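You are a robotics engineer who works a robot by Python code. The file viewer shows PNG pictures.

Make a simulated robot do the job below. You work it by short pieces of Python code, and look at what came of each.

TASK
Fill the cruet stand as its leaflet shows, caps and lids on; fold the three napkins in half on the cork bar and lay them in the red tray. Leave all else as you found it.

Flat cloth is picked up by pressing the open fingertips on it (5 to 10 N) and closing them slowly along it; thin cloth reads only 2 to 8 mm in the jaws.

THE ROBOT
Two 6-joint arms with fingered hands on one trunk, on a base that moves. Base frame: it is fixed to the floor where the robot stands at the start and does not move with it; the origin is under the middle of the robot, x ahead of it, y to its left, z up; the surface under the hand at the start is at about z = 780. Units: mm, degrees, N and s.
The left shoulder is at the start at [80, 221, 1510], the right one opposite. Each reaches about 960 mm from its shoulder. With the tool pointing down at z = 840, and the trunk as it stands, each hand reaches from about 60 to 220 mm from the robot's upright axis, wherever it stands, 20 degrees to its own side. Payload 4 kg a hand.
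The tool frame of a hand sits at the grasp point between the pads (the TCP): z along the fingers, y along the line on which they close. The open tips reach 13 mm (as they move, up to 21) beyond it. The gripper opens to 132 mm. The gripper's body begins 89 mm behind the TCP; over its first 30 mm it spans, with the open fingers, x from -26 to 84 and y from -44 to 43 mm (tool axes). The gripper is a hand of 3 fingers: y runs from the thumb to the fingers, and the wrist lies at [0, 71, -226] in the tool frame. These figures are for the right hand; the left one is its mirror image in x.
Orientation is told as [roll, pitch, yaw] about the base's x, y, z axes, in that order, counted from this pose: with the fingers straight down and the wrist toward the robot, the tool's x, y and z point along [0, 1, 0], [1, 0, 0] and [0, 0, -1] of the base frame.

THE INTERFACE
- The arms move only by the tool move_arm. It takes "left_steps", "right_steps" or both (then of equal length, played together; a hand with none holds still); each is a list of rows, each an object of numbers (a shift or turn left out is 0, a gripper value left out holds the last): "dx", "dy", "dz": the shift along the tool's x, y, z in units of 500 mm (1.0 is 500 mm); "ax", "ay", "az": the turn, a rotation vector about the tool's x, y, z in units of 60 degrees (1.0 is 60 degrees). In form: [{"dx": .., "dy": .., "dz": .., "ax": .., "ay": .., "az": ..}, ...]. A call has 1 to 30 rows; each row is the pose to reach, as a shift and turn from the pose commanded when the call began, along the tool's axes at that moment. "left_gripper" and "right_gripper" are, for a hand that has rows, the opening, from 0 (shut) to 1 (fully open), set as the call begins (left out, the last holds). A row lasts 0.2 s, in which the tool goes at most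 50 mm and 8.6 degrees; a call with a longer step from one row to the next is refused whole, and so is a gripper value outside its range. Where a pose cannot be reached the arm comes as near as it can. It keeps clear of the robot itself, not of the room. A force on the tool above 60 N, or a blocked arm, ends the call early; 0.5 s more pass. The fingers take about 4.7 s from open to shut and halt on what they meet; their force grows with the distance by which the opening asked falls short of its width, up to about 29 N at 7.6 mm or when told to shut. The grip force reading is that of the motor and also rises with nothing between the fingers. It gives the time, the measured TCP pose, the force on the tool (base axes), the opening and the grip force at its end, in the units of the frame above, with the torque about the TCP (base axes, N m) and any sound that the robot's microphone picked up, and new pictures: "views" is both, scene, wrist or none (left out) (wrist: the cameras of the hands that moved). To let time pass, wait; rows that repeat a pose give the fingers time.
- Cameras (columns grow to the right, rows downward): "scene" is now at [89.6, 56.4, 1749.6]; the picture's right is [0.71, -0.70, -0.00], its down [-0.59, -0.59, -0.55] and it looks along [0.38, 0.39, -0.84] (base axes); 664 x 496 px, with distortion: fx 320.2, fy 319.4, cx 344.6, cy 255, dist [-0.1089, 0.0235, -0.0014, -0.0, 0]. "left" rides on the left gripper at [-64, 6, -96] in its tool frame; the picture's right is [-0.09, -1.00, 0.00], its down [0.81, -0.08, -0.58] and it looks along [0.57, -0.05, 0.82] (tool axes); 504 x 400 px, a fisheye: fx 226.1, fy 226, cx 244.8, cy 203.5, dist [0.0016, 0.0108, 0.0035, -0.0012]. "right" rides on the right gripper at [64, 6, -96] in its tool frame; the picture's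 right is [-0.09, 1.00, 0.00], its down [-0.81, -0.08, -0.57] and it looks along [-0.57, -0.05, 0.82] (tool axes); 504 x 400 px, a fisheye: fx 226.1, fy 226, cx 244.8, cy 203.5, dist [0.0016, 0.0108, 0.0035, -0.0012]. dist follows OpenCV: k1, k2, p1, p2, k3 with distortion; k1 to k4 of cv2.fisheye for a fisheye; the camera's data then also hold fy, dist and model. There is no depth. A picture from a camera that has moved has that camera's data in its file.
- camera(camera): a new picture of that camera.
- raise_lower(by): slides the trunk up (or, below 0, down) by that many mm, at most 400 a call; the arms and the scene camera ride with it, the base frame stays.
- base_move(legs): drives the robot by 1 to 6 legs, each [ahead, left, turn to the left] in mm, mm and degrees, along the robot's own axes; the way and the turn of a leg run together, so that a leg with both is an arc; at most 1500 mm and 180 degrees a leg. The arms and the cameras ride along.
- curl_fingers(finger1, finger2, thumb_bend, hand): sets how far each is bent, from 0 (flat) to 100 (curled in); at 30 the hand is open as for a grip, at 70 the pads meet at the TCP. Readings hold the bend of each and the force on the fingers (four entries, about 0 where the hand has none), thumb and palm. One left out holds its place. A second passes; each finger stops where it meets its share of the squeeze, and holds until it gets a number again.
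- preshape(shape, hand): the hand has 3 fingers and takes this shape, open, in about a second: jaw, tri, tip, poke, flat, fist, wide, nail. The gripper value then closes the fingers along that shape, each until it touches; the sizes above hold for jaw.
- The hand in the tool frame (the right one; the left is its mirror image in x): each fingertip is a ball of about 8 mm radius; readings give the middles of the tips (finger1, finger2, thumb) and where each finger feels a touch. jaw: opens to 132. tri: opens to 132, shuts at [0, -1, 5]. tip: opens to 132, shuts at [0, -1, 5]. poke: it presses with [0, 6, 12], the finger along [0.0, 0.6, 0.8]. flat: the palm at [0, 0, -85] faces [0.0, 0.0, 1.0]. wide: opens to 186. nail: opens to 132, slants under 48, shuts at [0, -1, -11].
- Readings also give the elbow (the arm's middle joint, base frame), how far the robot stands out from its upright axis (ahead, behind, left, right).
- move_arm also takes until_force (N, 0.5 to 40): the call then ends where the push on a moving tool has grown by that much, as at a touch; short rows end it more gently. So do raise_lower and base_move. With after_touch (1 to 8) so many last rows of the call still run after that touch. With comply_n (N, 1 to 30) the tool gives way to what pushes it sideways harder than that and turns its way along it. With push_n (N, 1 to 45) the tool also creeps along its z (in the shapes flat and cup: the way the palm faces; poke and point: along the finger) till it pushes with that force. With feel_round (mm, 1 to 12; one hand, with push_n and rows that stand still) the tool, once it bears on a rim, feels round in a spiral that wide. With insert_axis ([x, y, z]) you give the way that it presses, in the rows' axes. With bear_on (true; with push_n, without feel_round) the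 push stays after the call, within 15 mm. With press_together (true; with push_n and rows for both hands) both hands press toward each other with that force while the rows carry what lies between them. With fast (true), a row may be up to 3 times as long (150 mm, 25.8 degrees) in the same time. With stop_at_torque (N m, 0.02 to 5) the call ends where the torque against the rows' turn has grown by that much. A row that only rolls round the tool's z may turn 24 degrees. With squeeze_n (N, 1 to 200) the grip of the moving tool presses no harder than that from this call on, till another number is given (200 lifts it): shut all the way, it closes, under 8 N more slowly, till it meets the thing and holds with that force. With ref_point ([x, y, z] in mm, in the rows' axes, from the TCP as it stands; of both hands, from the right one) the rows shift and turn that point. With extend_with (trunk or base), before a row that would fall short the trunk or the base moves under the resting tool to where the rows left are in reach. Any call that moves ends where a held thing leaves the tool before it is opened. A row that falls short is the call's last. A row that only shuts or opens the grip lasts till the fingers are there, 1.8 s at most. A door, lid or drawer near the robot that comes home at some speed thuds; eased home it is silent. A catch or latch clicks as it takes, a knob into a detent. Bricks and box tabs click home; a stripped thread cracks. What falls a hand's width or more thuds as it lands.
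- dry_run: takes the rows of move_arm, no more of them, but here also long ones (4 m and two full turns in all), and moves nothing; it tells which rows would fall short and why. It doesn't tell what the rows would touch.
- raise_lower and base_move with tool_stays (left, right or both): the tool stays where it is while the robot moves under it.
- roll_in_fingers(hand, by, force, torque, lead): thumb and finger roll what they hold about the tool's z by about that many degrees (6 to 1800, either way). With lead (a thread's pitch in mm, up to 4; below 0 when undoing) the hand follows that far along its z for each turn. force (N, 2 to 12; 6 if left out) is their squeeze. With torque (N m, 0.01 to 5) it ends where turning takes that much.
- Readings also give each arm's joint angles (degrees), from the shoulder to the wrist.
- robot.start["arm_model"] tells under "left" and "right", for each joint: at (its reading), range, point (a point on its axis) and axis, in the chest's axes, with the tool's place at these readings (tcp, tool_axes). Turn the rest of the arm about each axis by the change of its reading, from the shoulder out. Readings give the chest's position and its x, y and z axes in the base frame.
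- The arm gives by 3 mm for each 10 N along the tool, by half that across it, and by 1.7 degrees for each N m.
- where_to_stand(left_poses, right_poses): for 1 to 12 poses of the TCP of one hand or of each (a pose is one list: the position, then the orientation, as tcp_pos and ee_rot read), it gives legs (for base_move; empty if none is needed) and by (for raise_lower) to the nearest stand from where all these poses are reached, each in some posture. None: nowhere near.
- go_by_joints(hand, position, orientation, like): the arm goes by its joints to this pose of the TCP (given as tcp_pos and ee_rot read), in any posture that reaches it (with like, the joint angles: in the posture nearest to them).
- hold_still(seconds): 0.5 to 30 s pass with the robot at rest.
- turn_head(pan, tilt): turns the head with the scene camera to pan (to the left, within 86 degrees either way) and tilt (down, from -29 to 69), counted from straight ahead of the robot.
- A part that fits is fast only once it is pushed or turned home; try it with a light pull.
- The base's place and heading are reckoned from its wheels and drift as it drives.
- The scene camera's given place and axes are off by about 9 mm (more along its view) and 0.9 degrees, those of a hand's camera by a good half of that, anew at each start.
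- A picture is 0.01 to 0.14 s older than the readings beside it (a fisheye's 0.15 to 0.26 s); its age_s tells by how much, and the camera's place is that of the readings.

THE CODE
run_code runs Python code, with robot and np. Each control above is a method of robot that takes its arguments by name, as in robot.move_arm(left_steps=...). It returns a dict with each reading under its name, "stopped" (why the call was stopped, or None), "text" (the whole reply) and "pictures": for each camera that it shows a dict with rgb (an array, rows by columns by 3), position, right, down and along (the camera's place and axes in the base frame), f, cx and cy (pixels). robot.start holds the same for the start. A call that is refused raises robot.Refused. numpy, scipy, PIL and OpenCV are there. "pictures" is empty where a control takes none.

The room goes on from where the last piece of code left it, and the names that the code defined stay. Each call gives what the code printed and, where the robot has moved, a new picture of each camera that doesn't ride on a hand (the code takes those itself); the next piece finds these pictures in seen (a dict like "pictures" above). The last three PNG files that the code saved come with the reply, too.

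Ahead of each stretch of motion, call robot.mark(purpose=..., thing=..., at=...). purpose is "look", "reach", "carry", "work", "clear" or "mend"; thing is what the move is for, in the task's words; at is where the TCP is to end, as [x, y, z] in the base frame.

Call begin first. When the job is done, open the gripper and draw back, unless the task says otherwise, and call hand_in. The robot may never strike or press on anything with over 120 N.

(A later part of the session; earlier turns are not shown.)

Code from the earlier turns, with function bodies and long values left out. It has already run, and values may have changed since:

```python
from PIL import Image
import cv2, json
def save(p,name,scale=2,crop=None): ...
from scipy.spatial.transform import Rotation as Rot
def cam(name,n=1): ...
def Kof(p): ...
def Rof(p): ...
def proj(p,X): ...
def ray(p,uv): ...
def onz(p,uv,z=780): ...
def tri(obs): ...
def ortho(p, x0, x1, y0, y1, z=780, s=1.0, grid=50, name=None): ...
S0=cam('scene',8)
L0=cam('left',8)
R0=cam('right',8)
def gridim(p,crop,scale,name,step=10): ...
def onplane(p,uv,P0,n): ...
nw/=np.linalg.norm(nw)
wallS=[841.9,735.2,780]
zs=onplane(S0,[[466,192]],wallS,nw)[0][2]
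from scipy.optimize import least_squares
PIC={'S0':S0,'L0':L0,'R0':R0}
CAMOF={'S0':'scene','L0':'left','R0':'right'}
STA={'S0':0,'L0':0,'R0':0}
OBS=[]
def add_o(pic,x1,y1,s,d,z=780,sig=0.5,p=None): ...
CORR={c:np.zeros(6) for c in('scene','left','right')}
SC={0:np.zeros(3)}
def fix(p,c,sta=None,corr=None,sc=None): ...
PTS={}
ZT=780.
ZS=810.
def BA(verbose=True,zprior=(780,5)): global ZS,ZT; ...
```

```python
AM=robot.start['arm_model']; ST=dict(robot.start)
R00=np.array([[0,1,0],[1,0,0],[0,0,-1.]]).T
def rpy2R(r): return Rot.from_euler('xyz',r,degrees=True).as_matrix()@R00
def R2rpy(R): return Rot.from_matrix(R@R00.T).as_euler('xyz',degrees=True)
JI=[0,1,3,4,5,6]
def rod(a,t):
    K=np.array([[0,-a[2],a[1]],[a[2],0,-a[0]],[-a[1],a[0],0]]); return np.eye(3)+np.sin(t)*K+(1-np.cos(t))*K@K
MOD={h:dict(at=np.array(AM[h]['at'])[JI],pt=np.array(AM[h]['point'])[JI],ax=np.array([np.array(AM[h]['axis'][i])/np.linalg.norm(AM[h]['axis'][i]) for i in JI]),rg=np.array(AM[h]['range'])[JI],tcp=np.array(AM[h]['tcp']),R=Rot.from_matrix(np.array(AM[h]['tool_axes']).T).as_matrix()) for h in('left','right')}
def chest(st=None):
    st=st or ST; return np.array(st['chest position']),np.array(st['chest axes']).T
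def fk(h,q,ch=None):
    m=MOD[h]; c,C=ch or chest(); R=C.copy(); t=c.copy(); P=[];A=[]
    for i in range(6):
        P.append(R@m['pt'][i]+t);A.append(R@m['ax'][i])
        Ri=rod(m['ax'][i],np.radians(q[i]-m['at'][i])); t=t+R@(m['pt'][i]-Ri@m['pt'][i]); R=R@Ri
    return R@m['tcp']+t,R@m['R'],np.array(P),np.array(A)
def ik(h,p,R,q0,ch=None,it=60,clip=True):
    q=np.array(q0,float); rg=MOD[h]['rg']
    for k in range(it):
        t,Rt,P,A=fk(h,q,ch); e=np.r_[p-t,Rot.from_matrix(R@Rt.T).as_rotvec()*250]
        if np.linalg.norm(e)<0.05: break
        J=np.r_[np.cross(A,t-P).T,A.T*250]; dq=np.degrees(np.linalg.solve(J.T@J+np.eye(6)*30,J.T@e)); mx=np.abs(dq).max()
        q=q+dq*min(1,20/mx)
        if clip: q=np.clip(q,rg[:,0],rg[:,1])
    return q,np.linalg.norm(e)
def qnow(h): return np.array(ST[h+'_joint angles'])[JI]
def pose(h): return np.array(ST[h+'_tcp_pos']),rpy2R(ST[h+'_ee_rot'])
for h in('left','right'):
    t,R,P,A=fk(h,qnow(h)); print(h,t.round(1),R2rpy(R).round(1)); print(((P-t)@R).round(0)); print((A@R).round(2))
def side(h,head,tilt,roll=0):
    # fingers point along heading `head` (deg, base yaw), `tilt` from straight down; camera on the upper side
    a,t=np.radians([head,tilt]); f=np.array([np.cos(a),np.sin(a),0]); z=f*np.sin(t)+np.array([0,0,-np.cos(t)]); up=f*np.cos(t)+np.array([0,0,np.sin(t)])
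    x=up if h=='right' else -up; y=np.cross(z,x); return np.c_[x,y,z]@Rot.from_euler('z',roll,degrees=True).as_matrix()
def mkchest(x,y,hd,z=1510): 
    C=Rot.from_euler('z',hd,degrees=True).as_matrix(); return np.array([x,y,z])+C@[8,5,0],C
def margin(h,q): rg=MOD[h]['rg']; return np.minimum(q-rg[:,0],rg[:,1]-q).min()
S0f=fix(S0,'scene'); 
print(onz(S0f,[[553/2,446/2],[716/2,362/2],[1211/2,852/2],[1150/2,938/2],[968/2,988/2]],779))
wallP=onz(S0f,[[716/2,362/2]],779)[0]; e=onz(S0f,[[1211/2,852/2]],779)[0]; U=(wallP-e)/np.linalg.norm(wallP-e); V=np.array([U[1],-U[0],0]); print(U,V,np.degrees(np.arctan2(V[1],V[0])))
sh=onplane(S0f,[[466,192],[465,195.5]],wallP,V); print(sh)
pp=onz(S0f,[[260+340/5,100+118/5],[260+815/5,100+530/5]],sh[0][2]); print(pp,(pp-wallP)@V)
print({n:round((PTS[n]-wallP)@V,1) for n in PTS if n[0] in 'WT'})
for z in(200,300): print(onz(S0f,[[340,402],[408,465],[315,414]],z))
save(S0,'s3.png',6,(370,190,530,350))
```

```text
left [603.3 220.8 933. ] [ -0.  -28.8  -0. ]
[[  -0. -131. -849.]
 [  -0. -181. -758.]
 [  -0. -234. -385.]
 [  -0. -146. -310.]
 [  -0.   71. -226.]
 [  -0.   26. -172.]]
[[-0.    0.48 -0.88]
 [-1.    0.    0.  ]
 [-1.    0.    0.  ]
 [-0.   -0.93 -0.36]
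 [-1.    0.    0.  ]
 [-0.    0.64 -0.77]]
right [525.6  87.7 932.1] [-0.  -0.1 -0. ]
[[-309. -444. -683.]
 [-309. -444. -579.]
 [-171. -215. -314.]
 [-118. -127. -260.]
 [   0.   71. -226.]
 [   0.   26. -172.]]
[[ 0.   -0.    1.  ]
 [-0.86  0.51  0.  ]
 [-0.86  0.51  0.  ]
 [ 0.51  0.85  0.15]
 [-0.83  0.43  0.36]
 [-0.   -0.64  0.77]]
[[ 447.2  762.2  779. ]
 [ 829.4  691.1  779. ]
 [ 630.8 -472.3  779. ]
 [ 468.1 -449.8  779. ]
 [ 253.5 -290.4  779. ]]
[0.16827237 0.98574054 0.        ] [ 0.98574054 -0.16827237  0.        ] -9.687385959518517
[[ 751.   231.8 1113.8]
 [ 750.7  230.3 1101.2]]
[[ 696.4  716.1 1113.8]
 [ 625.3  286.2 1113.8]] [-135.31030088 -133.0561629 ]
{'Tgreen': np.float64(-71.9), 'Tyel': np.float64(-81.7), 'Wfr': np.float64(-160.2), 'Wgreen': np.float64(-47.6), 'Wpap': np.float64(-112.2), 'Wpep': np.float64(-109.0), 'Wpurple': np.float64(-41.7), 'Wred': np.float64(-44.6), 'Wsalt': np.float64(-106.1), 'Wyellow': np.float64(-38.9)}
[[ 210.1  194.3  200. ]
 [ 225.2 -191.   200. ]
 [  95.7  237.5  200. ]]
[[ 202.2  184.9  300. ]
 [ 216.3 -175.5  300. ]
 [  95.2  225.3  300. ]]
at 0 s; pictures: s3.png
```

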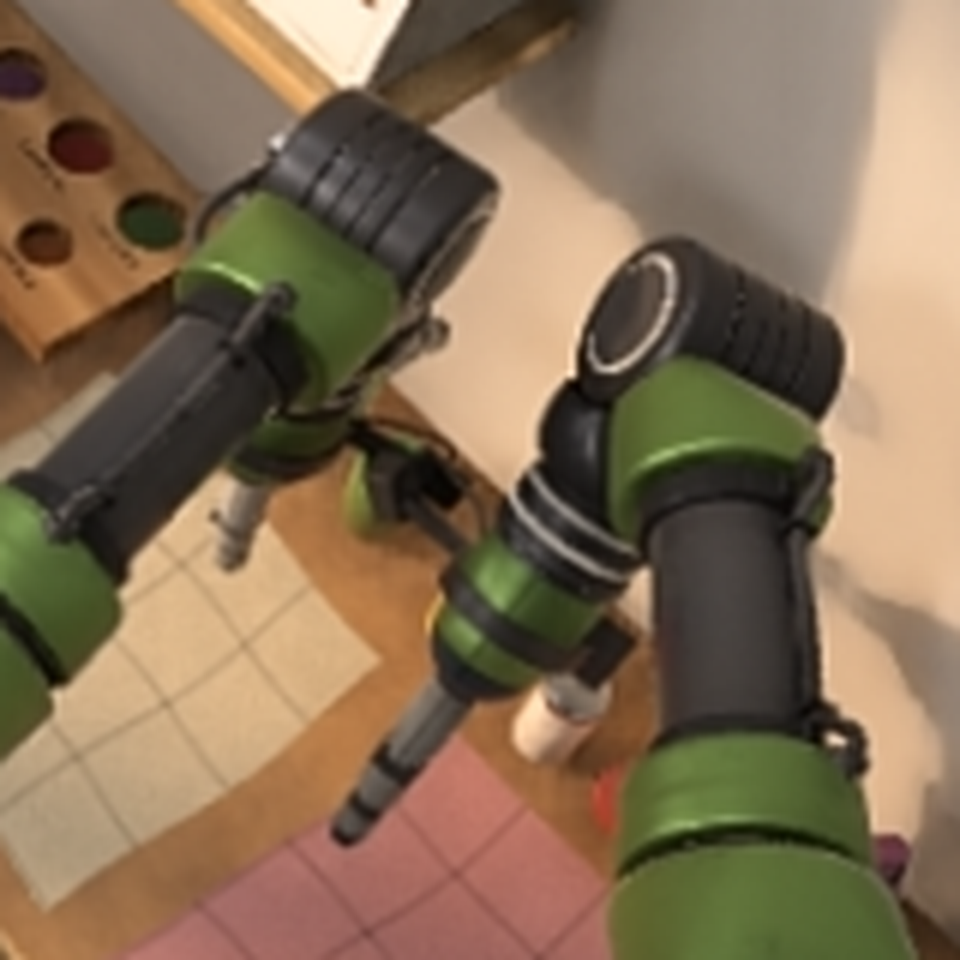

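```python
O=wallP-U*(wallP@U); O[2]=0
def TF(u,v,z): return O+u*U+v*V+np.array([0,0,z])
def FT(P): P=np.array(P,float); return np.stack([(P-O)@U,(P-O)@V,P[...,2]],-1).round(1)
HD=np.degrees(np.arctan2(V[1],V[0]))
L0f=fix(L0,'left');R0f=fix(R0,'right')
def viaR(c,r,z): return onz(R0f,proj(R0,[800-r/1.5,350-c/1.5,780]),z)[0]
def viaL(c,r,z): return onz(L0f,proj(L0,[850-r/1.5,800-c/1.5,780]),z)[0]
IT=dict(ybot=PTS['Tyel'],gjar=PTS['Tgreen'],salt=viaR(452,265,779),rlid=viaR(551,263,785),pbot=viaR(690,242,779),glid=viaR(800,297,785),pap=viaR(882,359,779),rjar=onz(S0f,[[1129/2,793/2]],838)[0],pcap=onz(S0f,[[1163/2,833/2]],805)[0],pep=viaL(766,278,779),ycap=viaL(660,217,805))
for k,v in IT.items(): print(k,v.round(0),FT(v))
for n in PTS:
    if n[0]=='W' or n in('c00','c04','c44','p00','p40','b40'): print(n,FT(PTS[n]))
print('robot',FT([0,0,0]),'shelf',FT(sh[0]),FT(pp))
print('tips',FT(viaR(950,130,881)),FT(viaR(1192,288,838)))
def best_ik(h,p,R,ch,seeds=None):
    out=[]
    for s in seeds or [(0,30,0,60,-50,0),(0,30,60,90,-50,-90),(0,30,60,-90,-50,90),(0,30,60,90,50,-90),(0,30,60,-90,50,90),(0,30,60,0,-80,0)]:
        q,e=ik(h,p,R,s,ch,it=80)
        if e<1 and not any(np.abs(q-o).max()<2 for o in out): out.append(q)
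    return out
for zc in(1510,1400,1300):
  for ub in (430,):
    b=TF(ub,-700,0); ch=mkchest(b[0],b[1],HD,zc); print('--',zc,ub)
    for h,n,p,hd,tl in [('right','pcap',IT['pcap'],-35,50),('right','pbot',IT['pbot'],-20,60),('right','ybot',IT['ybot'],0,60),('right','Wp',PTS['Wpurple'],15,60),('right','Wy',PTS['Wyellow'],15,60),('left','ybot',IT['ybot'],-20,60),('left','Wy',PTS['Wyellow'],0,60),('left','rlid',IT['rlid'],-20,40)]:
        pz=np.r_[p[:2],830]; print(h,n,[q.round(0).tolist() for q in best_ik(h,pz,side(h,HD+hd,tl),ch)])
```

```text
ybot [649. 120. 881.] [227.6 -81.7 881.1]
gjar [672. 197. 838.] [307.4 -71.9 837.7]
salt [628.  50. 779.] [155.  -90.5 779. ]
rlid [627. -12. 785.] [ 93.6 -80.9 785. ]
pbot [ 644. -110.  779.] [ 3.00e-01 -4.84e+01  7.79e+02]
glid [ 605. -175.  785.] [-70.6 -75.5 785. ]
pap [ 565. -238.  779.] [-139.3 -104.2  779. ]
rjar [ 591. -315.  838.] [-211.4  -65.8  838. ]
pcap [ 592. -392.  805.] [-287.1  -51.3  805. ]
pep [662. 290. 779.] [397.3 -97.  779. ]
ycap [688. 340. 805.] [450.8 -79.9 805. ]
Wfr [ 502.  -160.2  802.8]
Wgreen [535.3 -47.6 802.8]
Wpap [ 561.8 -112.2  802.8]
Wpep [ 645.  -109.   802.8]
Wpurple [678.8 -41.7 802.8]
Wred [606.9 -44.6 802.8]
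Wsalt [ 730.5 -106.1  802.8]
Wyellow [750.2 -38.9 802.8]
b40 [ -83.  -371.9  780.5]
c00 [ 477.3 -131.1  780.5]
c04 [ 241.  -130.   780.7]
c44 [ 240.8 -368.3  780.6]
p00 [ 193.  -127.7  780.5]
p40 [ 202.3 -364.4  780.6]
robot [   0.  -701.3    0. ] shelf [ 354.9    0.  1113.8] [[ 823.1 -135.3 1113.8]
 [ 387.3 -133.1 1113.8]]
tips [  7.2 -49.6 881. ] [-198.4  -64.3  838. ]
-- 1510 430
right pcap []
right pbot [[31.0, 19.0, 37.0, 89.0, -49.0, -7.0]]
right ybot [[9.0, 3.0, 58.0, 84.0, -48.0, 2.0]]
right Wp []
right Wy []
left ybot []
left Wy [[24.0, 18.0, 37.0, 82.0, -60.0, -7.0]]
left rlid []
-- 1400 430
right pcap []
right pbot [[31.0, 7.0, 74.0, 68.0, -54.0, 26.0]]
right ybot [[9.0, -5.0, 87.0, 67.0, -54.0, 28.0]]
right Wp [[-41.0, 31.0, 38.0, 80.0, -17.0, 23.0]]
right Wy []
left ybot [[-38.0, 18.0, 59.0, 65.0, -27.0, 38.0]]
left Wy [[24.0, 7.0, 74.0, 69.0, -66.0, 20.0]]
left rlid []
-- 1300 430
right pcap [[50.0, 37.0, 51.0, 58.0, -66.0, 41.0]]
right pbot [[31.0, 5.0, 93.0, 59.0, -62.0, 44.0]]
right ybot [[9.0, -6.0, 105.0, 58.0, -61.0, 46.0]]
right Wp [[-41.0, 24.0, 66.0, 36.0, -30.0, 71.0]]
right Wy [[-46.0, 35.0, 49.0, 36.0, -21.0, 71.0]]
left ybot [[-38.0, 15.0, 81.0, 41.0, -38.0, 65.0]]
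left Wy [[24.0, 5.0, 93.0, 63.0, -73.0, 37.0]]
left rlid [[-46.0, 40.0, 50.0, 31.0, -44.0, 88.0]]
at 0 s; pictures: none, as the robot has not moved
```

```python
ZT0=779.
def tipz(gap): 
    y=gap/2+8; return -59+np.sqrt(72**2-(y-41)**2)
def hand_spheres(h,gap):
    s=1 if h=='right' else -1; y=gap/2+8; zt=tipz(gap); S=[]
    for x,sg in((12,1),(-12,1),(0,-1)):
        tip=np.array([x,sg*y,zt]); kn=np.array([x,sg*(38+0.42*y),-36.]); b=np.array([x,sg*28,-85.])
        S+=[(*tip,8.5),(*(tip*.67+kn*.33+[0,sg*3,0]),9.5),(*(tip*.33+kn*.67+[0,sg*3,0]),10),(*kn,12),(*(kn+b)/2,12)]
    S+=[(0,18,-105,29),(0,-18,-105,29),(0,0,-138,38),(0,26,-172,38),(0,50,-200,36),(s*64,6,-98,26),(s*58,6,-125,26)]
    return np.array(S,float)
def arm_spheres(h,q,gap,ch=None):
    t,R,P,A=fk(h,q,ch); S=hand_spheres(h,gap); out=[np.c_[S[:,:3]@R.T+t,S[:,3]]]
    out.append([np.r_[P[4]+A[4]*d,40] for d in(-20,20)])
    out.append([np.r_[P[4]*(1-f)+P[3]*f,42] for f in(.25,.5,.75,1)])
    out.append([np.r_[P[2],68],np.r_[(P[2]+P[3])/2,55]]+[np.r_[P[2]*(1-f)+P[1]*f,55] for f in(.3,.6)])
    return np.vstack(out)
BOX=dict(wall=[-2000,3000,0,200,0,2500],shelf=[345,835,-140,0,1098,1116],leaf=[375,800,-125,0,1116,1250],leaf2=[375,800,-65,0,1250,1400],table=[-365,835,-402,0,650,779],stand=[500,790,-160,-10,779,803],tray=[515,825,-372,-185,779,810])
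CYL={}  # name: (u,v,r,ztop)
for k,r,zt in[('ybot',20,882),('pbot',20,882),('gjar',21,838),('rjar',21,838),('salt',16,852),('pep',16,852),('pap',16,852),('rlid',23,812),('glid',23,812),('ycap',14,808),('pcap',14,808)]:
    f=FT(IT[k]); CYL[k]=[f[0],f[1],r,zt]
def clear(S,skip=()):
    F=np.stack([(S[:,:3]-O)@U,(S[:,:3]-O)@V,S[:,2]],1); res={}
    for k,b in BOX.items():
        if k in skip: continue
        lo=np.array(b[::2]);hi=np.array(b[1::2]); d=np.linalg.norm(np.maximum(np.maximum(lo-F,F-hi),0),axis=1)-S[:,3]; res[k]=d.min()
    for k,(u,v,r,zt) in CYL.items():
        if k in skip: continue
        d=np.hypot(np.maximum(np.hypot(F[:,0]-u,F[:,1]-v)-r,0),np.maximum(F[:,2]-zt,0))-S[:,3]; res[k]=d.min()
    return res
def worst(res,n=3): return [(k,round(float(v))) for k,v in sorted(res.items(),key=lambda a:a[1])[:n]]
tests=[('pcap',IT['pcap'],800,50,(-35,-25,-15)),('rjar',IT['rjar'],815,55,(-25,-15)),('pbot',IT['pbot'],835,60,(-15,0)),('ycap',IT['ycap'],800,50,(0,15)),('pep',IT['pep'],830,55,(0,15)),('Wy',PTS['Wyellow'],835,60,(0,10,20)),('Wy',PTS['Wyellow'],900,50,(0,10,20)),('Wg',PTS['Wgreen'],860,40,(0,10,20))]
for zc,ub,vb,hb in[(1300,450,-680,0),(1250,450,-680,0),(1300,480,-670,0),(1300,450,-680,9.7)]:
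    b=TF(ub,vb,0); ch=mkchest(b[0],b[1],HD+hb,zc); print('--',zc,ub,vb,hb)
    for n,p,z,tl,hds in tests:
        s=''
        for hd in hds:
            q,e=ik('right',np.r_[p[:2],z],side('right',HD+hd,tl),(0,20,70,50,-45,50),ch)
            s+=f' | {hd}: '+(f"{q.round(0).astype(int).tolist()} {worst(clear(arm_spheres('right',q,50,ch),skip=(n,)),1)}" if e<1 else 'no')
        print(n,z,s)
```

```text
-- 1300 450 -680 0
pcap 800  | -35: [53, 40, 41, 61, -64, 32] [('rjar', -11)] | -25: [55, 50, 22, 64, -71, 18] [('rjar', -12)] | -15: no
rjar 815  | -25: [52, 27, 63, 63, -75, 32] [('pap', -10)] | -15: [54, 32, 54, 64, -84, 23] [('pap', -7)]
pbot 835  | -15: [36, 6, 93, 62, -71, 39] [('glid', 8)] | 0: [41, 13, 84, 67, -88, 29] [('glid', 8)]
ycap 800  | 0: [-23, -1, 101, 30, -46, 84] [('pep', -12)] | 15: [-16, 0, 99, 47, -60, 62] [('pep', -12)]
pep 830  | 0: [-17, -8, 110, 36, -48, 74] [('ycap', 8)] | 15: [-8, -6, 108, 53, -64, 55] [('ycap', 10)]
Wy 835  | 0: [-51, 33, 54, -19, -20, 131] [('stand', 7)] | 10: [-48, 30, 59, 16, -22, 93] [('stand', 7)] | 20: [-44, 28, 61, 40, -30, 66] [('wall', 3)]
Wy 900  | 0: [-49, 35, 66, -2, -41, 121] [('wall', 13)] | 10: [-46, 33, 70, 14, -44, 102] [('wall', 8)] | 20: [-43, 32, 71, 29, -49, 86] [('wall', 3)]
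Wg 860  | 0: [-30, 15, 96, 21, -61, 103] [('wall', 22)] | 10: [-26, 15, 96, 31, -66, 90] [('wall', 16)] | 20: [-23, 16, 94, 40, -73, 79] [('wall', 12)]
-- 1250 450 -680 0
pcap 800  | -35: [53, 37, 54, 58, -70, 42] [('rjar', -11)] | -25: [55, 43, 43, 60, -78, 31] [('rjar', -12)] | -15: [57, 56, 19, 61, -82, 16] [('rjar', -12)]
rjar 815  | -25: [52, 26, 72, 61, -79, 40] [('pap', -10)] | -15: [54, 31, 64, 63, -88, 31] [('pap', -7)]
pbot 835  | -15: [36, 7, 100, 60, -75, 46] [('glid', 8)] | 0: [41, 14, 92, 67, -91, 36] [('glid', 8)]
ycap 800  | 0: [-23, 0, 108, 27, -53, 89] [('pep', -12)] | 15: [-16, 1, 107, 44, -65, 69] [('pep', -12)]
pep 830  | 0: [-17, -7, 117, 32, -55, 80] [('ycap', 8)] | 15: [-8, -5, 115, 50, -69, 62] [('ycap', 10)]
Wy 835  | 0: [-51, 32, 64, -13, -29, 125] [('stand', 7)] | 10: [-48, 29, 68, 12, -31, 98] [('stand', 7)] | 20: [-44, 28, 70, 32, -36, 76] [('wall', 3)]
Wy 900  | 0: [-49, 36, 72, -2, -48, 121] [('wall', 13)] | 10: [-46, 34, 76, 13, -51, 105] [('wall', 8)] | 20: [-43, 34, 77, 26, -55, 90] [('wall', 3)]
Wg 860  | 0: [-30, 17, 101, 20, -68, 106] [('wall', 22)] | 10: [-26, 17, 101, 30, -73, 95] [('wall', 16)] | 20: [-23, 18, 99, 39, -79, 84] [('wall', 12)]
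-- 1300 480 -670 0
pcap 800  | -35: [55, 47, 28, 64, -64, 25] [('rjar', -11)] | -25: no | -15: no
rjar 815  | -25: [55, 30, 57, 64, -76, 29] [('pap', -10)] | -15: [57, 37, 46, 64, -85, 19] [('pap', -7)]
pbot 835  | -15: [40, 8, 91, 64, -75, 37] [('glid', 8)] | 0: [44, 15, 81, 67, -91, 27] [('glid', 8)]
ycap 800  | 0: [-19, -4, 104, 34, -48, 79] [('pep', -12)] | 15: [-12, -3, 102, 49, -63, 59] [('pep', -12)]
pep 830  | 0: [-12, -11, 113, 40, -50, 69] [('ycap', 8)] | 15: [-3, -8, 110, 55, -68, 51] [('ycap', 10)]
Wy 835  | 0: [-50, 27, 64, -13, -24, 125] [('stand', 7)] | 10: [-46, 24, 68, 17, -26, 92] [('stand', 7)] | 20: [-42, 23, 70, 39, -33, 68] [('wall', 3)]
Wy 900  | 0: [-48, 30, 75, -1, -44, 119] [('wall', 13)] | 10: [-45, 28, 78, 15, -47, 102] [('wall', 8)] | 20: [-42, 27, 79, 29, -52, 86] [('wall', 3)]
Wg 860  | 0: [-27, 11, 101, 23, -63, 101] [('wall', 22)] | 10: [-24, 12, 100, 33, -69, 89] [('wall', 16)] | 20: [-20, 13, 98, 41, -76, 78] [('wall', 12)]
-- 1300 450 -680 9.7
pcap 800  | -35: [66, 38, 45, 61, -68, 32] [('rjar', -11)] | -25: [68, 47, 28, 63, -75, 19] [('rjar', -12)] | -15: no
rjar 815  | -25: [66, 25, 65, 63, -79, 31] [('pap', -10)] | -15: [68, 31, 56, 64, -88, 22] [('pap', -7)]
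pbot 835  | -15: [51, 4, 96, 64, -76, 37] [('glid', 8)] | 0: [55, 11, 87, 67, -93, 28] [('glid', 8)]
ycap 800  | 0: [-13, -7, 107, 30, -46, 83] [('pep', -12)] | 15: [-5, -6, 106, 48, -61, 61] [('pep', -12)]
pep 830  | 0: [-6, -14, 116, 38, -48, 72] [('ycap', 8)] | 15: [4, -12, 113, 54, -66, 53] [('ycap', 10)]
Wy 835  | 0: [-43, 26, 65, -19, -25, 131] [('stand', 7)] | 10: [-40, 23, 70, 10, -26, 99] [('stand', 7)] | 20: [-36, 21, 72, 34, -32, 73] [('wall', 3)]
Wy 900  | 0: [-41, 29, 77, -4, -45, 123] [('wall', 13)] | 10: [-38, 27, 80, 12, -47, 105] [('wall', 8)] | 20: [-35, 26, 81, 26, -52, 90] [('wall', 3)]
Wg 860  | 0: [-21, 9, 104, 20, -62, 104] [('wall', 22)] | 10: [-17, 9, 103, 31, -68, 92] [('wall', 16)] | 20: [-13, 10, 102, 40, -75, 80] [('wall', 12)]
at 0 s; pictures: none, as the robot has not moved
```

```python
t,R=pose('right')
for uv,x in [((187,522),10),((770,352),21),((806,440),22),((235,408),0),((742,335),12),((718,400),-12)]:
    P=onplane(R0f,[np.array(uv)/2-.25],t+R[:,0]*x,R[:,0])[0]; print(uv,((P-t)@R).round(1))
print(proj(R0f,[t+R@np.array(f) for f in ST['right_fingertips']])*2)
bF=TF(440,-680,0); chF=mkchest(bF[0],bF[1],HD,1290)
Rr=side('right',HD,60); pr=np.r_[IT['ybot'][:2],835]-Rr[:,2]*120
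qr,e=ik('right',pr,Rr,(0,20,70,50,-45,50),chF); print(qr.round(),e,worst(clear(arm_spheres('right',qr,64,chF))))
for hd,p in[(-15,TF(880,-250,930)),(-5,TF(900,-250,930)),(0,TF(900,-280,930))]:
    ql,e=ik('left',p,side('left',HD+hd,60),(0,20,70,50,-45,50),chF); print(ql.round(),e,worst(clear(arm_spheres('left',ql,132,chF))))
```

```text
(187, 522) [ 10.  -57.  -46.2]
(770, 352) [ 21.   67.6 -17.8]
(806, 440) [ 22.   57.1 -48.1]
(235, 408) [  0.  -77.6  10.5]
(742, 335) [12.  75.5  7.7]
(718, 400) [-12.   73.7  10.8]
[[742.65462823 342.17134849]
 [725.8367962  407.95245586]
 [233.90155101 419.23979276]]
[ 17. -23. 132.  58. -73.  51.] 0.03062650578719264 [('ybot', 69), ('salt', 74), ('table', 91)]
[  63.    3.  115.   82. -115.   39.] 77.07337702877795 [('tray', 134), ('table', 150), ('shelf', 154)]
[  64.    0.  118.   79. -115.   41.] 30.748542418261884 [('tray', 119), ('table', 150), ('stand', 154)]
[  69.   -4.  123.   79. -115.   41.] 28.602052088058315 [('tray', 119), ('table', 149), ('stand', 167)]
at 0 s; pictures: none, as the robot has not moved
```

```python
def hand_spheres(h,gap):
    s=1 if h=='right' else -1; y=gap/2+8; zt=tipz(gap); S=[]
    for x,sg in((12,1),(-12,1),(0,-1)):
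        tip=np.array([x,sg*y,zt]); kn=np.array([x,sg*(35+0.3*y),-42.]); b=np.array([x,sg*26,-85.])
        S+=[(*tip,8.5),(*(tip*.8+kn*.2+[0,sg*1.5,0]),8.5),(*(tip*.58+kn*.42+[0,sg*3,0]),10),(*(tip*.3+kn*.7+[0,sg*2,0]),10),(*kn,11.5),(*(kn+b)/2,11.5)]
    S+=[(0,18,-105,29),(0,-18,-105,29),(0,0,-138,38),(0,26,-172,38),(0,50,-200,36),(s*64,6,-98,26),(s*58,6,-125,26)]
    return np.array(S,float)
def upd(r):
    global ST
    for k,v in r.items():
        if k not in('pictures',): ST[k]=v
    return r
def ang(Ra,Rb): return np.degrees(np.linalg.norm(Rot.from_matrix(Ra.T@Rb).as_rotvec()))
def rows_of(h,poses,base=None):
    t,R=base or pose(h); out=[]
    for p,Q in poses:
        d=(p-t)@R/500; a=np.degrees(Rot.from_matrix(R.T@Q).as_rotvec())/60
        out.append(dict(dx=float(d[0]),dy=float(d[1]),dz=float(d[2]),ax=float(a[0]),ay=float(a[1]),az=float(a[2])))
    return out
def ease(n,acc=0.25):
    s=np.linspace(0,1,n+1); tt=(s[:-1]+s[1:])/2; v=np.minimum(1,np.minimum(tt,1-tt)/acc+0.15) if acc>0 else np.ones(n); return np.cumsum(v)/v.sum()
def resample(dense,vmax=42,wmax=7.5,n=None,acc=0.25):
    P=np.array([d[0] for d in dense]); c=[0]
    for i in range(1,len(dense)): c.append(c[-1]+max(np.linalg.norm(P[i]-P[i-1])/vmax,ang(dense[i-1][1],dense[i][1])/wmax,1e-9))
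    c=np.array(c)
    if n is None:
        n=max(1,int(np.ceil(c[-1])))
        while np.diff(np.r_[0,ease(n,acc)]).max()*c[-1]>1: n+=1
    out=[]
    for s in ease(n,acc)*c[-1]:
        i=int(np.clip(np.searchsorted(c,s),1,len(c)-1)); f=(s-c[i-1])/(c[i]-c[i-1])
        out.append((P[i-1]*(1-f)+P[i]*f,dense[i-1][1]@Rot.from_rotvec(Rot.from_matrix(dense[i-1][1].T@dense[i][1]).as_rotvec()*f).as_matrix()))
    return out
def jpath(h,q1,n=80):
    q0=qnow(h); off=pose(h)[0]-fk(h,q0)[0]
    return [(lambda r:(r[0]+off,r[1]))(fk(h,q0+(q1-q0)*s)) for s in np.linspace(0,1,n)]
def check(h,poses,gap,skip=(),q0=None,ch=None,verbose=True):
    q=qnow(h) if q0 is None else q0; W={}; Q=[]; emax=0
    off=pose(h)[0]-fk(h,qnow(h))[0]
    for p,R in poses:
        q,e=ik(h,p-off,R,q,ch); emax=max(emax,e); Q.append(q); S=arm_spheres(h,q,gap,ch); S[:,:3]+=off
        for k,v in clear(S,skip).items(): W[k]=min(W.get(k,1e9),v)
    Q=np.array(Q)
    if verbose: print(h,len(poses),'rows; ik err',round(emax,1),'clear',worst(W,4),'q end',Q[-1].round().tolist(),'min|j6|',np.abs(Q[:,4]).min().round(),'margin',round(min(margin(h,q) for q in Q)),'max dq',np.abs(np.diff(Q,axis=0)).max().round(1) if len(Q)>1 else 0)
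    return Q
def armgap(ql,qr,ch=None,gl=132,gr=64):
    A=arm_spheres('left',ql,gl,ch);B=arm_spheres('right',qr,gr,ch)
    return (np.linalg.norm(A[:,None,:3]-B[None,:,:3],axis=2)-A[:,None,3]-B[None,:,3]).min()
qWy,_=ik('right',np.r_[PTS['Wyellow'][:2],900],side('right',HD+5,50),(0,20,70,50,-45,50),chF)
for hd,p in[(5,TF(930,-170,930)),(10,TF(940,-170,930)),(10,TF(940,-200,930))]:
    ql,e=ik('left',p,side('left',HD+hd,60),(0,20,70,50,-45,50),chF); print(ql.round(),e,worst(clear(arm_spheres('left',ql,132,chF))),armgap(ql,qWy,chF))
Rr=side('right',HD-5,60); pr=np.r_[IT['ybot'][:2],835]-Rr[:,2]*110
qr,e=ik('right',pr,Rr,(0,20,70,50,-45,50),chF); print(qr.round())
dl=jpath('left',ql);dr=jpath('right',qr); n=max(len(resample(dl)),len(resample(dr)))
pl=resample(dl,n=n);prr=resample(dr,n=n)
Ql=check('left',pl,132);Qr=check('right',prr,100); print(min(armgap(a,b) for a,b in zip(Ql,Qr)))
print(robot.dry_run(left_steps=rows_of('left',pl),right_steps=rows_of('right',prr))['text'])
# clearance during the drive
for s in np.linspace(0,1,6):
    c=mkchest(bF[0]*s,bF[1]*s,HD*s,1510); print(worst(clear(arm_spheres('left',ql,132,c)),2),worst(clear(arm_spheres('right',qr,64,c)),2))
for z in (1450,1400,1350): 
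    c=mkchest(bF[0],bF[1],HD,z); print(worst(clear(arm_spheres('left',ql,132,c)),2),worst(clear(arm_spheres('right',qr,64,c)),2))
```

```text
[  55.    5.  112.   71. -103.   45.] 0.0003893620606920079 [('tray', 116), ('shelf', 116), ('stand', 133)] 73.06461284991174
[ 55.   3. 114.  69. -99.  46.] 0.0004271530560999721 [('shelf', 120), ('tray', 121), ('stand', 138)] 81.00116876536512
[  58.    1.  117.   71. -102.   46.] 0.0012356350756855899 [('tray', 117), ('shelf', 139), ('stand', 140)] 92.4337270503859
[ 11. -24. 132.  52. -63.  56.]
left 18 rows; ik err 0.0 clear [('shelf', 22), ('leaf', 37), ('wall', 65), ('table', 105)] q end [58.0, 1.0, 117.0, 71.0, -102.0, 46.0] min|j6| 102.0 margin 6 max dq 5.3
right 18 rows; ik err 0.0 clear [('pbot', 31), ('salt', 43), ('ybot', 44), ('wall', 60)] q end [11.0, -24.0, 132.0, 52.0, -63.0, 56.0] min|j6| 63.0 margin 0 max dq 6.1
-20.114823111979046
every row is in reach
left fingertips at the last pose, as now bent (base frame): [[474.0, 571.0, 1156.0], [462.0, 569.0, 1135.0], [493.0, 423.0, 1146.0]]
right fingertips at the last pose, as now bent (base frame): [[503.0, -283.0, 1115.0], [491.0, -282.0, 1094.0], [509.0, -134.0, 1105.0]]
[('shelf', 138), ('leaf', 150)] [('wall', 142), ('pap', 237)]
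[('shelf', 118), ('leaf', 129)] [('wall', 143), ('pbot', 232)]
[('shelf', 98), ('leaf', 108)] [('wall', 145), ('pbot', 224)]
[('shelf', 79), ('leaf', 88)] [('wall', 148), ('shelf', 198)]
[('shelf', 61), ('leaf', 68)] [('shelf', 130), ('wall', 151)]
[('shelf', 54), ('leaf', 81)] [('shelf', 65), ('leaf', 98)]
[('shelf', 47), ('leaf', 85)] [('shelf', 76), ('leaf', 114)]
[('shelf', 73), ('leaf', 110)] [('shelf', 107), ('ybot', 120)]
[('shelf', 112), ('leaf', 147)] [('ybot', 85), ('salt', 104)]
at 0 s; pictures: scene
```

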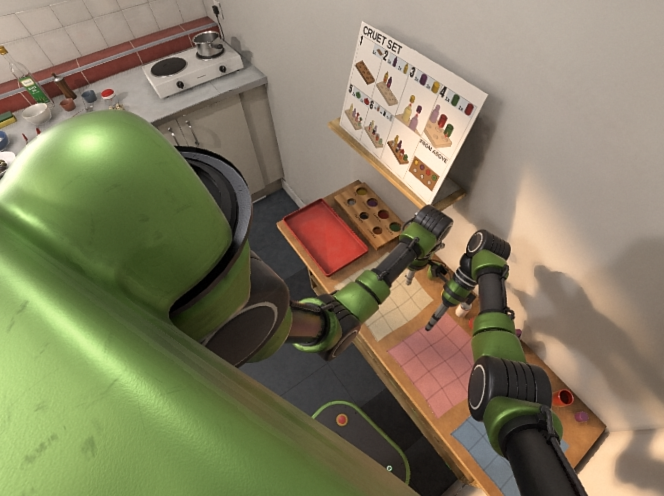

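```python
def jpath(h,q1,n=80,pw=None):
    q0=qnow(h); off=pose(h)[0]-fk(h,q0)[0]; pw=np.zeros(6) if pw is None else np.array(pw)
    return [(lambda r:(r[0]+off,r[1]))(fk(h,q0+(q1-q0)*(s+pw*s*(1-s)))) for s in np.linspace(0,1,n)]
dl=jpath('left',ql,pw=[-.3,.8,.8,0,0,0]);dr=jpath('right',qr,pw=[0,0,.6,0,0,0]); n=max(len(resample(dl)),len(resample(dr)))
pl=resample(dl,n=n);prr=resample(dr,n=n)
Ql=check('left',pl,132);Qr=check('right',prr,100); print(round(armgap(qnow('left'),qnow('right'),gr=132)),[round(armgap(a,b)) for a,b in zip(Ql,Qr)])
print([round(clear(arm_spheres('left',q,132))['shelf']) for q in Ql])
```

```text
left 19 rows; ik err 0.0 clear [('shelf', 10), ('leaf', 33), ('wall', 65), ('ybot', 106)] q end [58.0, 1.0, 117.0, 71.0, -102.0, 46.0] min|j6| 102.0 margin 6 max dq 4.7
right 19 rows; ik err 0.0 clear [('wall', 24), ('ybot', 46), ('salt', 66), ('shelf', 106)] q end [11.0, -24.0, 132.0, 52.0, -63.0, 56.0] min|j6| 63.0 margin 0 max dq 6.8
-27 [-25, -23, -12, 14, 49, 88, 130, 176, 223, 272, 307, 334, 340, 344, 345, 345, 344, 343, 342]
[32, 36, 40, 38, 37, 28, 18, 13, 10, 12, 27, 47, 69, 91, 102, 115, 127, 136, 142]
at 0 s; pictures: none, as the robot has not moved
```

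```python
def optpw(h,q1,gap,skip=(),n=150,cap=70,fixed=()):
    rng=np.random.default_rng(0); q0=qnow(h); ss=np.linspace(0,1,14)[1:-1]
    def sc(pw): return sum(min(cap,min(clear(arm_spheres(h,q0+(q1-q0)*(s+pw*s*(1-s)),gap),skip).values()))**-1 if min(clear(arm_spheres(h,q0+(q1-q0)*(s+pw*s*(1-s)),gap),skip).values())>1 else 5 for s in ss)+0.004*(pw**2).sum()
    b=np.zeros(6);sb=sc(b)
    for i in range(n):
        c=np.clip(b+rng.normal(0,.25,6)*(rng.random(6)<.5),-1,1); s=sc(c)
        if s<sb: b,sb=c,s
    return b
pwl=optpw('left',ql,132); pwr=optpw('right',qr,110); print(pwl.round(2),pwr.round(2))
dl=jpath('left',ql,pw=pwl);dr=jpath('right',qr,pw=pwr); n=max(len(resample(dl)),len(resample(dr)))
pl=resample(dl,n=n);prr=resample(dr,n=n)
Ql=check('left',pl,132);Qr=check('right',prr,110); print([round(armgap(a,b)) for a,b in zip(Ql,Qr)])
print([round(clear(arm_spheres('left',q,132))['shelf']) for q in Ql])
print(robot.dry_run(left_steps=rows_of('left',pl),right_steps=rows_of('right',prr))['text'])
```

```text
[ 0.95  0.63 -0.26 -0.21 -0.   -0.11] [-0.47  0.09  0.83  0.14 -0.49  0.08]
left 19 rows; ik err 0.0 clear [('shelf', 27), ('leaf', 37), ('wall', 67), ('pep', 101)] q end [58.0, 1.0, 117.0, 71.0, -102.0, 46.0] min|j6| 102.0 margin 6 max dq 6.6
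right 19 rows; ik err 1.2 clear [('ybot', 47), ('wall', 67), ('salt', 68), ('shelf', 104)] q end [11.0, -24.0, 132.0, 52.0, -63.0, 56.0] min|j6| 63.0 margin 0 max dq 8.7
[-24, -9, 20, 62, 114, 167, 221, 275, 328, 341, 350, 352, 352, 352, 350, 347, 345, 343, 342]
[30, 32, 42, 56, 64, 71, 78, 87, 98, 111, 125, 141, 157, 173, 158, 147, 143, 141, 142]
every row is in reach
left fingertips at the last pose, as now bent (base frame): [[474.0, 571.0, 1156.0], [462.0, 569.0, 1135.0], [493.0, 423.0, 1146.0]]
right fingertips at the last pose, as now bent (base frame): [[503.0, -283.0, 1115.0], [491.0, -282.0, 1094.0], [509.0, -134.0, 1105.0]]
at 0 s; pictures: scene
```

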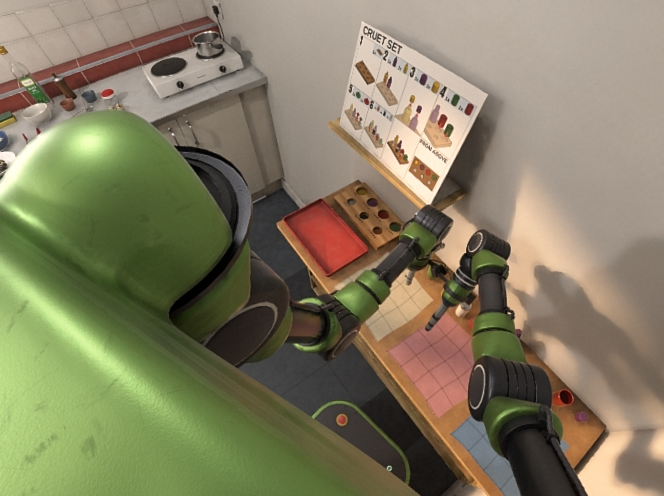

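```python
def brief(r,hs=('right',)):
    s=f"t={r.get('clock')} stopped={r.get('stopped')}"
    for h in hs:
        s+=f"\n {h}: uvz {FT(r[h+'_tcp_pos'])} rot {r[h+'_ee_rot']} F {r[h+'_wrist_force']} M {r[h+'_moment']} gap {r[h+'_finger_gap']} grip {r[h+'_grasp_force']} tips {r[h+'_fingertips']} ff {r[h+'_finger forces']} q {r[h+'_joint angles']}"
    extra=[l for l in r['text'].split('\n') if not l.startswith(('left_','right_','clock','trunk travel','robot x','stands out','chest','head pan'))]
    print(s,'\n',extra)
robot.mark(purpose='reach',thing='yellow oil bottle',at=[float(x) for x in pr])
r=upd(robot.move_arm(left_steps=rows_of('left',pl),right_steps=rows_of('right',prr),right_gripper=66/132))
brief(r,('left','right'))
```

```text
t=5.3 stopped=None
 left: uvz [ 569.5 -314.2 1147.4] rot [-59.9, 0.0, 100.0] F [0.6, -2.1, -1.3] M [0.17, -0.22, 0.31] gap 131.9 grip 0.1 tips [[-12.3, 73.9, 5.4], [11.7, 74.2, 5.3], [0.5, -74.8, 3.8]] ff [0.0, 0.0, 0.1, 0.0, 0.0, 0.1] q [58.3, 1.0, 0.0, 116.7, 70.8, -102.3, 45.5]
 right: uvz [-121.2 -174.1 1106.7] rot [60.0, -0.1, -94.8] F [-0.8, -1.1, -1.9] M [0.08, -0.36, 0.09] gap 65.4 grip 0.1 tips [[12.1, 40.4, 4.1], [-11.8, 40.6, 5.8], [-0.2, -41.7, 4.1]] ff [0.0, 0.0, 0.1, 0.0, 0.0, 0.1] q [10.9, -23.7, 0.0, 131.5, 52.5, -63.5, 55.5] 
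 ["left joints allow a turn about the tool's z of: [40.0, -120.0]", "right joints allow a turn about the tool's z of: [60.0, -270.0]"]
at 5 s; pictures: scene
```

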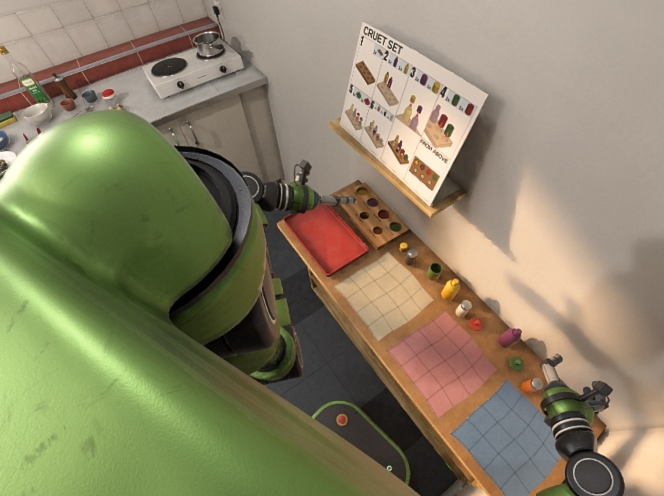

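```python
def tipz(gap): return 5.
STN=0
def shot(name,c,n=6):
    p=cam(c,n); PIC[name]=p; CAMOF[name]=c; STA[name]=STN; return p
def F(name): return fix(PIC[name],CAMOF[name],None)
S1=shot('S1','scene');L1=shot('L1','left');R1=shot('R1','right')
gridim(S1,(380,230,620,440),6,'a.png'); save(L1,'b.png',2); save(R1,'c.png',2)
```

```text
at 5 s; pictures: a.png, b.png, c.png
```

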